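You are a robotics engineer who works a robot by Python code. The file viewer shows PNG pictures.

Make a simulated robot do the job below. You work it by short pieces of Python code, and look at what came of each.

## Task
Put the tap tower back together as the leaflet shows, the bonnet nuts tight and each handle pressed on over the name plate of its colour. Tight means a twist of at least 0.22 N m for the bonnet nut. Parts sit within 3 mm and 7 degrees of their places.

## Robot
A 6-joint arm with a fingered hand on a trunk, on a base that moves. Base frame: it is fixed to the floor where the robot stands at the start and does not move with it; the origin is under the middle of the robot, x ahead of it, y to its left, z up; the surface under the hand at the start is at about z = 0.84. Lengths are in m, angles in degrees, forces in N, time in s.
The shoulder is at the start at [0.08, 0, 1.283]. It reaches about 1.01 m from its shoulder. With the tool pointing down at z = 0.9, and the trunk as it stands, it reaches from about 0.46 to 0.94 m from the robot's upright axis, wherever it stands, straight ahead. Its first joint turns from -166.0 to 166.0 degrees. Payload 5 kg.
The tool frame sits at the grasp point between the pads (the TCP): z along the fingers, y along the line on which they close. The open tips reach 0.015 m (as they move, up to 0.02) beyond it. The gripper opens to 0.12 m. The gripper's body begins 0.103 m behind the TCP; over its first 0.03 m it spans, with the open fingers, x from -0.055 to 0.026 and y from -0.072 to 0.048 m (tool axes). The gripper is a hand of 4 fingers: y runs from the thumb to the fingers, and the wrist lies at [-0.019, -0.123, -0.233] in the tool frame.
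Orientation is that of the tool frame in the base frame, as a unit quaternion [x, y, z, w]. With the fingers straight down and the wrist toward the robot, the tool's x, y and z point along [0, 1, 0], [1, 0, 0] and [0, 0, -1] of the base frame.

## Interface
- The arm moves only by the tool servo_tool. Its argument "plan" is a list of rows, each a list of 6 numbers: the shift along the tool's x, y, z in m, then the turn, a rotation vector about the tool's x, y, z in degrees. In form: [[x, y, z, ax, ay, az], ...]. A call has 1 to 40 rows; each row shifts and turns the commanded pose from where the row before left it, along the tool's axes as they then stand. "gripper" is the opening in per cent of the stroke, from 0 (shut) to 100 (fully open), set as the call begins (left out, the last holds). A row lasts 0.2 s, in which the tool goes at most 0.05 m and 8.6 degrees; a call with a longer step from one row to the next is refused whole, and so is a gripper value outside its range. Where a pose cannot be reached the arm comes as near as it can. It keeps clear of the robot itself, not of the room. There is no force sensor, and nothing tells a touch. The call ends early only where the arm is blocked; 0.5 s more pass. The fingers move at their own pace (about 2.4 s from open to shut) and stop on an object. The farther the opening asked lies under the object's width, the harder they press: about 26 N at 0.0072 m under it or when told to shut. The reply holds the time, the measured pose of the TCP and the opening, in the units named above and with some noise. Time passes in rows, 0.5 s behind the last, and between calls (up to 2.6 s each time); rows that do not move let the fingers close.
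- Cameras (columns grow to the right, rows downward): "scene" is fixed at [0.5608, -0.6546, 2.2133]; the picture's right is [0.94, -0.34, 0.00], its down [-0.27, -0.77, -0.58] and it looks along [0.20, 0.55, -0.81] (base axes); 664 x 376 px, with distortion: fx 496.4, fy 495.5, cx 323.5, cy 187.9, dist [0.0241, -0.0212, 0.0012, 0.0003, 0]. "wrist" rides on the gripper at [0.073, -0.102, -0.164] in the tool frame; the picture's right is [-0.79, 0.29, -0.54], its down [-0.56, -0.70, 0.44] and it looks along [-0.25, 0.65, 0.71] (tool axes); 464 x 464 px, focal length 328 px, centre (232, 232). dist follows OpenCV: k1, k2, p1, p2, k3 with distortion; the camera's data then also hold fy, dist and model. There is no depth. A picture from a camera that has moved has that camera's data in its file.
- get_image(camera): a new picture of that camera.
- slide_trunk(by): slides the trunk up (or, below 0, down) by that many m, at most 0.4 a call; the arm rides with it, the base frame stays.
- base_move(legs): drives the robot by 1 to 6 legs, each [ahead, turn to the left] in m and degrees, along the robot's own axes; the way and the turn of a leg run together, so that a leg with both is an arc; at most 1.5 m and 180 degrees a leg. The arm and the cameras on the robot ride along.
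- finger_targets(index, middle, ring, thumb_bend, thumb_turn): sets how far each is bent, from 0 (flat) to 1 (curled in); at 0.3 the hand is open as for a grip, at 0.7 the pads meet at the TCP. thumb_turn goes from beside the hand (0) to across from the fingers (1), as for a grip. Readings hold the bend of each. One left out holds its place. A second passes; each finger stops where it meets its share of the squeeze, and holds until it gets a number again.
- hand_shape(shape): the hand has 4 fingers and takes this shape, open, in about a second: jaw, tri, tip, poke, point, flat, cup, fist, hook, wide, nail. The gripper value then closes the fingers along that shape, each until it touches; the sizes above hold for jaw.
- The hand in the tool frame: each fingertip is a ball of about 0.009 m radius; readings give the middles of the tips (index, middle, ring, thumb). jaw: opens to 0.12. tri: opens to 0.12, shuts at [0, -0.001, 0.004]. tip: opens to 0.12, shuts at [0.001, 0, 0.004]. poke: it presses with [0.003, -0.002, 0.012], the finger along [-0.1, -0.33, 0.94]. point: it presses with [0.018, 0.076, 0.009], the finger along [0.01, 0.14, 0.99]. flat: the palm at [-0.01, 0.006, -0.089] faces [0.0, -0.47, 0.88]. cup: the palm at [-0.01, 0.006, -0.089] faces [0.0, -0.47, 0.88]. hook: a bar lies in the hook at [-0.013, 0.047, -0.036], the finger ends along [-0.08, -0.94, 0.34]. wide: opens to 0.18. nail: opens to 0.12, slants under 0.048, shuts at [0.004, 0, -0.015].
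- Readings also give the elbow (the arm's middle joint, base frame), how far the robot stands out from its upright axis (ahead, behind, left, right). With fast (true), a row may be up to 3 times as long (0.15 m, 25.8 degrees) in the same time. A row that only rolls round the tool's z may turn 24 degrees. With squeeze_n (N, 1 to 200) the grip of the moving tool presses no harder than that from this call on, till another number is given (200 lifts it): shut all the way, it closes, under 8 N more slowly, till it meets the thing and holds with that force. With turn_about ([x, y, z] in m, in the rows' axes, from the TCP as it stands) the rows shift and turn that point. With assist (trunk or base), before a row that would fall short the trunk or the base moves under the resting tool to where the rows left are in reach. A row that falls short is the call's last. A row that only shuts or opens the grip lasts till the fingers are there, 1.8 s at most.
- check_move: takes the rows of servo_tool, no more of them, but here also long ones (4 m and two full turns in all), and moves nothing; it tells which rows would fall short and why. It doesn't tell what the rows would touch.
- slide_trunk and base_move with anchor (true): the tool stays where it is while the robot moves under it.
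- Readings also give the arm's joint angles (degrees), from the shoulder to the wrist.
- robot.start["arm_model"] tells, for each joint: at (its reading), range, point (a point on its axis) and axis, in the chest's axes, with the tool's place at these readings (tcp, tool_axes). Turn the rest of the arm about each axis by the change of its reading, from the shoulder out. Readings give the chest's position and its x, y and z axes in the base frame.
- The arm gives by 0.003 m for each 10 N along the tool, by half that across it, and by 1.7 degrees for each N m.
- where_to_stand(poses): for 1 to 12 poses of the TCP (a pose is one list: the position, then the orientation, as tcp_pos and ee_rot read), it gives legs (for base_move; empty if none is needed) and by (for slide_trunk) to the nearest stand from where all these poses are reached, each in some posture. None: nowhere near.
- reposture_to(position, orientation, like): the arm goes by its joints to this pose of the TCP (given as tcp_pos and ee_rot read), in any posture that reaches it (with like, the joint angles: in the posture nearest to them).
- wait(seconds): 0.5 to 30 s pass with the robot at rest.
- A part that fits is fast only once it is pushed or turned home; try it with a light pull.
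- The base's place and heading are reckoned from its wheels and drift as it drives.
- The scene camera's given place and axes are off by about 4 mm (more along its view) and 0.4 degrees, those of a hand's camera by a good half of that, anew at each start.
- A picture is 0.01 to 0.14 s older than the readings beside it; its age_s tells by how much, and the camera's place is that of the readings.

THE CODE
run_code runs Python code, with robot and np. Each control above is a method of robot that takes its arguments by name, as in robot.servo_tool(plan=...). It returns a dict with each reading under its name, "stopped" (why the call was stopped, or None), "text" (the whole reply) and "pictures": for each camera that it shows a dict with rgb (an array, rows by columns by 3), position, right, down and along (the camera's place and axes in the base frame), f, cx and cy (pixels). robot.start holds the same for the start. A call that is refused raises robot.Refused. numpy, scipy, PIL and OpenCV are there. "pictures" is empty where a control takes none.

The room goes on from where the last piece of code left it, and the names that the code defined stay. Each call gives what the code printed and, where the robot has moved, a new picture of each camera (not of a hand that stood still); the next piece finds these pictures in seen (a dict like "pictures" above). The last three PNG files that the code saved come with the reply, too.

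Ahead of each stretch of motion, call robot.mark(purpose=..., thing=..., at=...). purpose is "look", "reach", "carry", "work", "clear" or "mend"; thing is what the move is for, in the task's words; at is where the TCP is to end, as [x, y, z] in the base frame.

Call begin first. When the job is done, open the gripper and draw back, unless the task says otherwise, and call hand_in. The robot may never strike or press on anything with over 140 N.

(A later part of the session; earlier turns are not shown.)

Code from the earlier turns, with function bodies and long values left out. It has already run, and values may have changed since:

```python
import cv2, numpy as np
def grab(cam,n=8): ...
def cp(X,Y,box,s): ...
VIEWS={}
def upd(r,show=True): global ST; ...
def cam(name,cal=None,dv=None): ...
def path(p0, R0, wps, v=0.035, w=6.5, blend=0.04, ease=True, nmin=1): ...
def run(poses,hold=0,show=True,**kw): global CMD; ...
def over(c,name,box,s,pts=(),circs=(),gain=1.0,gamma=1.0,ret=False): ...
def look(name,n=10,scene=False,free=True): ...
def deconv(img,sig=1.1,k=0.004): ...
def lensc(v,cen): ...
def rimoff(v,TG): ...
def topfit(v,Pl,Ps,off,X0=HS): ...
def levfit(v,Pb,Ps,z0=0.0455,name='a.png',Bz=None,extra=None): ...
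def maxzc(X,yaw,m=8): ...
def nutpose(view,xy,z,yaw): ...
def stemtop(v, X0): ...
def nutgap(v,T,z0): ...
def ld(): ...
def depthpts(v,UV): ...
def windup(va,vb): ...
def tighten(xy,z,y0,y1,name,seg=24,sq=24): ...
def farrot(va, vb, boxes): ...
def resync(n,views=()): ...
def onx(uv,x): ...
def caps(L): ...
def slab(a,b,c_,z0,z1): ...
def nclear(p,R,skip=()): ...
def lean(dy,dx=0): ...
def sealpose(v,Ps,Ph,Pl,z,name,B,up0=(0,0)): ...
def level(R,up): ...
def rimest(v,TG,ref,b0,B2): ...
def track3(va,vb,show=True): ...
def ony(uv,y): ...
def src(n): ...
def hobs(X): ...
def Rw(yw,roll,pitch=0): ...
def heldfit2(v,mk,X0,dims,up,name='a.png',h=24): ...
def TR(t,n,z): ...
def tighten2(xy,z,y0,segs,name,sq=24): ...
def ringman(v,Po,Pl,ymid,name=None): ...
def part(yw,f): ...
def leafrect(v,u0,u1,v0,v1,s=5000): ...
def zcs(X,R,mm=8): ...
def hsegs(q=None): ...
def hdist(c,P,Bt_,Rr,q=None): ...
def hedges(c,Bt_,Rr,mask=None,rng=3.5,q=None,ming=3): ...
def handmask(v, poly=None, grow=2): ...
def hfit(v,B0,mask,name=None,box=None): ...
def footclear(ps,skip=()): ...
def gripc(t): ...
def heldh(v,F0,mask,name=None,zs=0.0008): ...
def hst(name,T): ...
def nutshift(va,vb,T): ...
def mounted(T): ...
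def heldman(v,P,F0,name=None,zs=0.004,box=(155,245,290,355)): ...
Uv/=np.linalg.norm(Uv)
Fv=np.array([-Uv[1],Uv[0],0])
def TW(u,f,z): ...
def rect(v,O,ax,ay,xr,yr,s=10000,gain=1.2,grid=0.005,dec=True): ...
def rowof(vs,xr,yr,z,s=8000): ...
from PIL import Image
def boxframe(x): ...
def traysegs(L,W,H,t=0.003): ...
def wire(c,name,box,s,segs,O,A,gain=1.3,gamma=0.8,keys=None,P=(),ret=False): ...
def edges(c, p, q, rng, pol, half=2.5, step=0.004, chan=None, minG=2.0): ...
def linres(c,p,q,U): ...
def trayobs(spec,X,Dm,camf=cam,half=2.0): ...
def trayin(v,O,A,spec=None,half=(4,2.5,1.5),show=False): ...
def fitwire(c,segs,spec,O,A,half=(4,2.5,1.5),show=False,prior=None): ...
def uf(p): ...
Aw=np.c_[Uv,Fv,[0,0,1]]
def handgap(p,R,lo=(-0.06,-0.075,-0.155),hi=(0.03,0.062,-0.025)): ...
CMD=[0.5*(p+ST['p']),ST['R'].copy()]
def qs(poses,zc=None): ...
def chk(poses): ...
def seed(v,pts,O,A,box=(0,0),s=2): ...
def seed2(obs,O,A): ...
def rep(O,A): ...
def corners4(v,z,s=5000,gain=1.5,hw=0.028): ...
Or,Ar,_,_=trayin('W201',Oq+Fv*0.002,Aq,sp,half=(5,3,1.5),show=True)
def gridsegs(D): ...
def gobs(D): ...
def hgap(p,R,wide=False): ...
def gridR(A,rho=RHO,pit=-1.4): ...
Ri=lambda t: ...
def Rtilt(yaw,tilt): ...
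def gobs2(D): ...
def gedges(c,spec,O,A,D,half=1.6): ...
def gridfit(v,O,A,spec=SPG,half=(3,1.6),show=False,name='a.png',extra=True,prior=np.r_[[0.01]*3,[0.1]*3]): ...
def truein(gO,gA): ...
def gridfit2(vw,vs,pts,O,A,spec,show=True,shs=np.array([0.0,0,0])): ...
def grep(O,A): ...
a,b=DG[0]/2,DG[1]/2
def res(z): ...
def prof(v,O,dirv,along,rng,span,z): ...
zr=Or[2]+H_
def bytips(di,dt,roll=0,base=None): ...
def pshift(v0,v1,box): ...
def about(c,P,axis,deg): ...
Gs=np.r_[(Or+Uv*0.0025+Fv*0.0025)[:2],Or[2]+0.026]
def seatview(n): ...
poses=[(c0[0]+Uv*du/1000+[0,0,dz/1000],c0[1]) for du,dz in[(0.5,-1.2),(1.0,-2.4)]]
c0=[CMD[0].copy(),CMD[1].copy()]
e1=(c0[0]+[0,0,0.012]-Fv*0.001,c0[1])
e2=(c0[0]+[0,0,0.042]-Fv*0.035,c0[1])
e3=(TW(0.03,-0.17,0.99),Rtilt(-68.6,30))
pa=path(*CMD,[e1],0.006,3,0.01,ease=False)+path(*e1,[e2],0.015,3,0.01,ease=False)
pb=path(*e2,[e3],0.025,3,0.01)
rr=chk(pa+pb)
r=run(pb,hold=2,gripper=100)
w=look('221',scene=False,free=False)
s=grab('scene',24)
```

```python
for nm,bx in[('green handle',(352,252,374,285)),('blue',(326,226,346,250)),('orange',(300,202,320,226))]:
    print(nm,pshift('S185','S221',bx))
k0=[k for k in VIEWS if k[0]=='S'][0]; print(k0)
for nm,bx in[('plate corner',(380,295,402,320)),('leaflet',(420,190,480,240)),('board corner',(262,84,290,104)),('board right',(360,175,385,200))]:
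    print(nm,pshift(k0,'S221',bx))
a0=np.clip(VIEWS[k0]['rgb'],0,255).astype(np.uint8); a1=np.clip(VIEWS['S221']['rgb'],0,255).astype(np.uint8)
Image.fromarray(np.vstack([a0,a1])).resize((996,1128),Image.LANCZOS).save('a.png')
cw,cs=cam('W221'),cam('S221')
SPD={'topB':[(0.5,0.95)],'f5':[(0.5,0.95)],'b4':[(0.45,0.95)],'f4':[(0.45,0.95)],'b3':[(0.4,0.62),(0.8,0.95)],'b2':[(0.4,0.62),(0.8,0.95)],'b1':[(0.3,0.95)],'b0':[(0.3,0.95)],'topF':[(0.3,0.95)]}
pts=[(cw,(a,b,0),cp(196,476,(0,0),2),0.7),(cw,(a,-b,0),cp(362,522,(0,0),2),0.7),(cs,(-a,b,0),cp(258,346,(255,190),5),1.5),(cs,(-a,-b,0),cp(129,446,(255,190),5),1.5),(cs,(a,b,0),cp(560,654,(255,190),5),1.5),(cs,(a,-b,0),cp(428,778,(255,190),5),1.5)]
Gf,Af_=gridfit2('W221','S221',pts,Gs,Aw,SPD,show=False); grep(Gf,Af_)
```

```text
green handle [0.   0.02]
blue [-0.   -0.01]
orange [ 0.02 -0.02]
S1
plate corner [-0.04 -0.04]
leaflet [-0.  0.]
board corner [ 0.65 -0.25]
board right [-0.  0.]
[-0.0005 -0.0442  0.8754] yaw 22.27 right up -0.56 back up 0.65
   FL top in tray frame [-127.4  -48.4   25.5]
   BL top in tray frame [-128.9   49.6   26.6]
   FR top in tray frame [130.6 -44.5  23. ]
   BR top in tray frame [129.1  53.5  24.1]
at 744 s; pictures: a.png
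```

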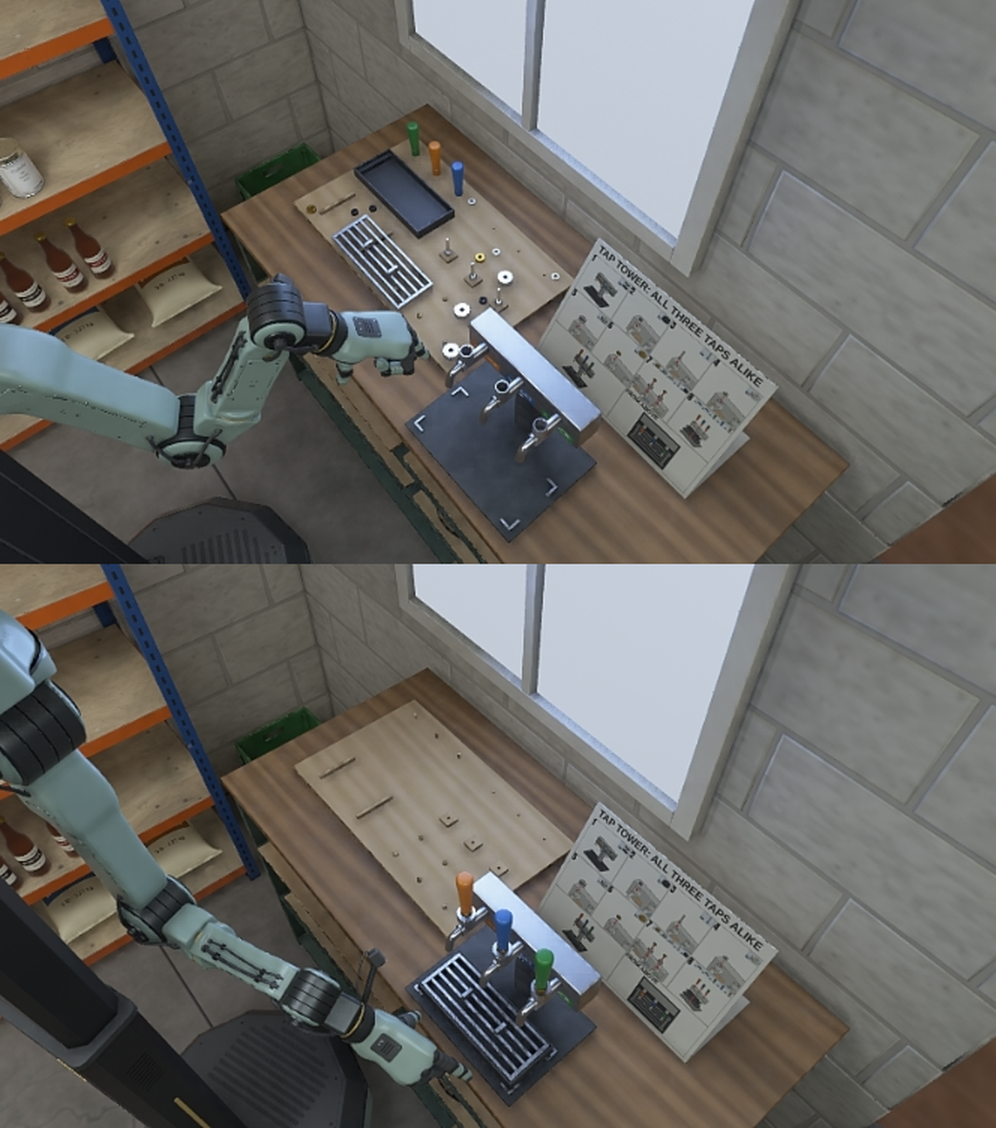

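Request:
hand_in()

```text
Handed in.
```

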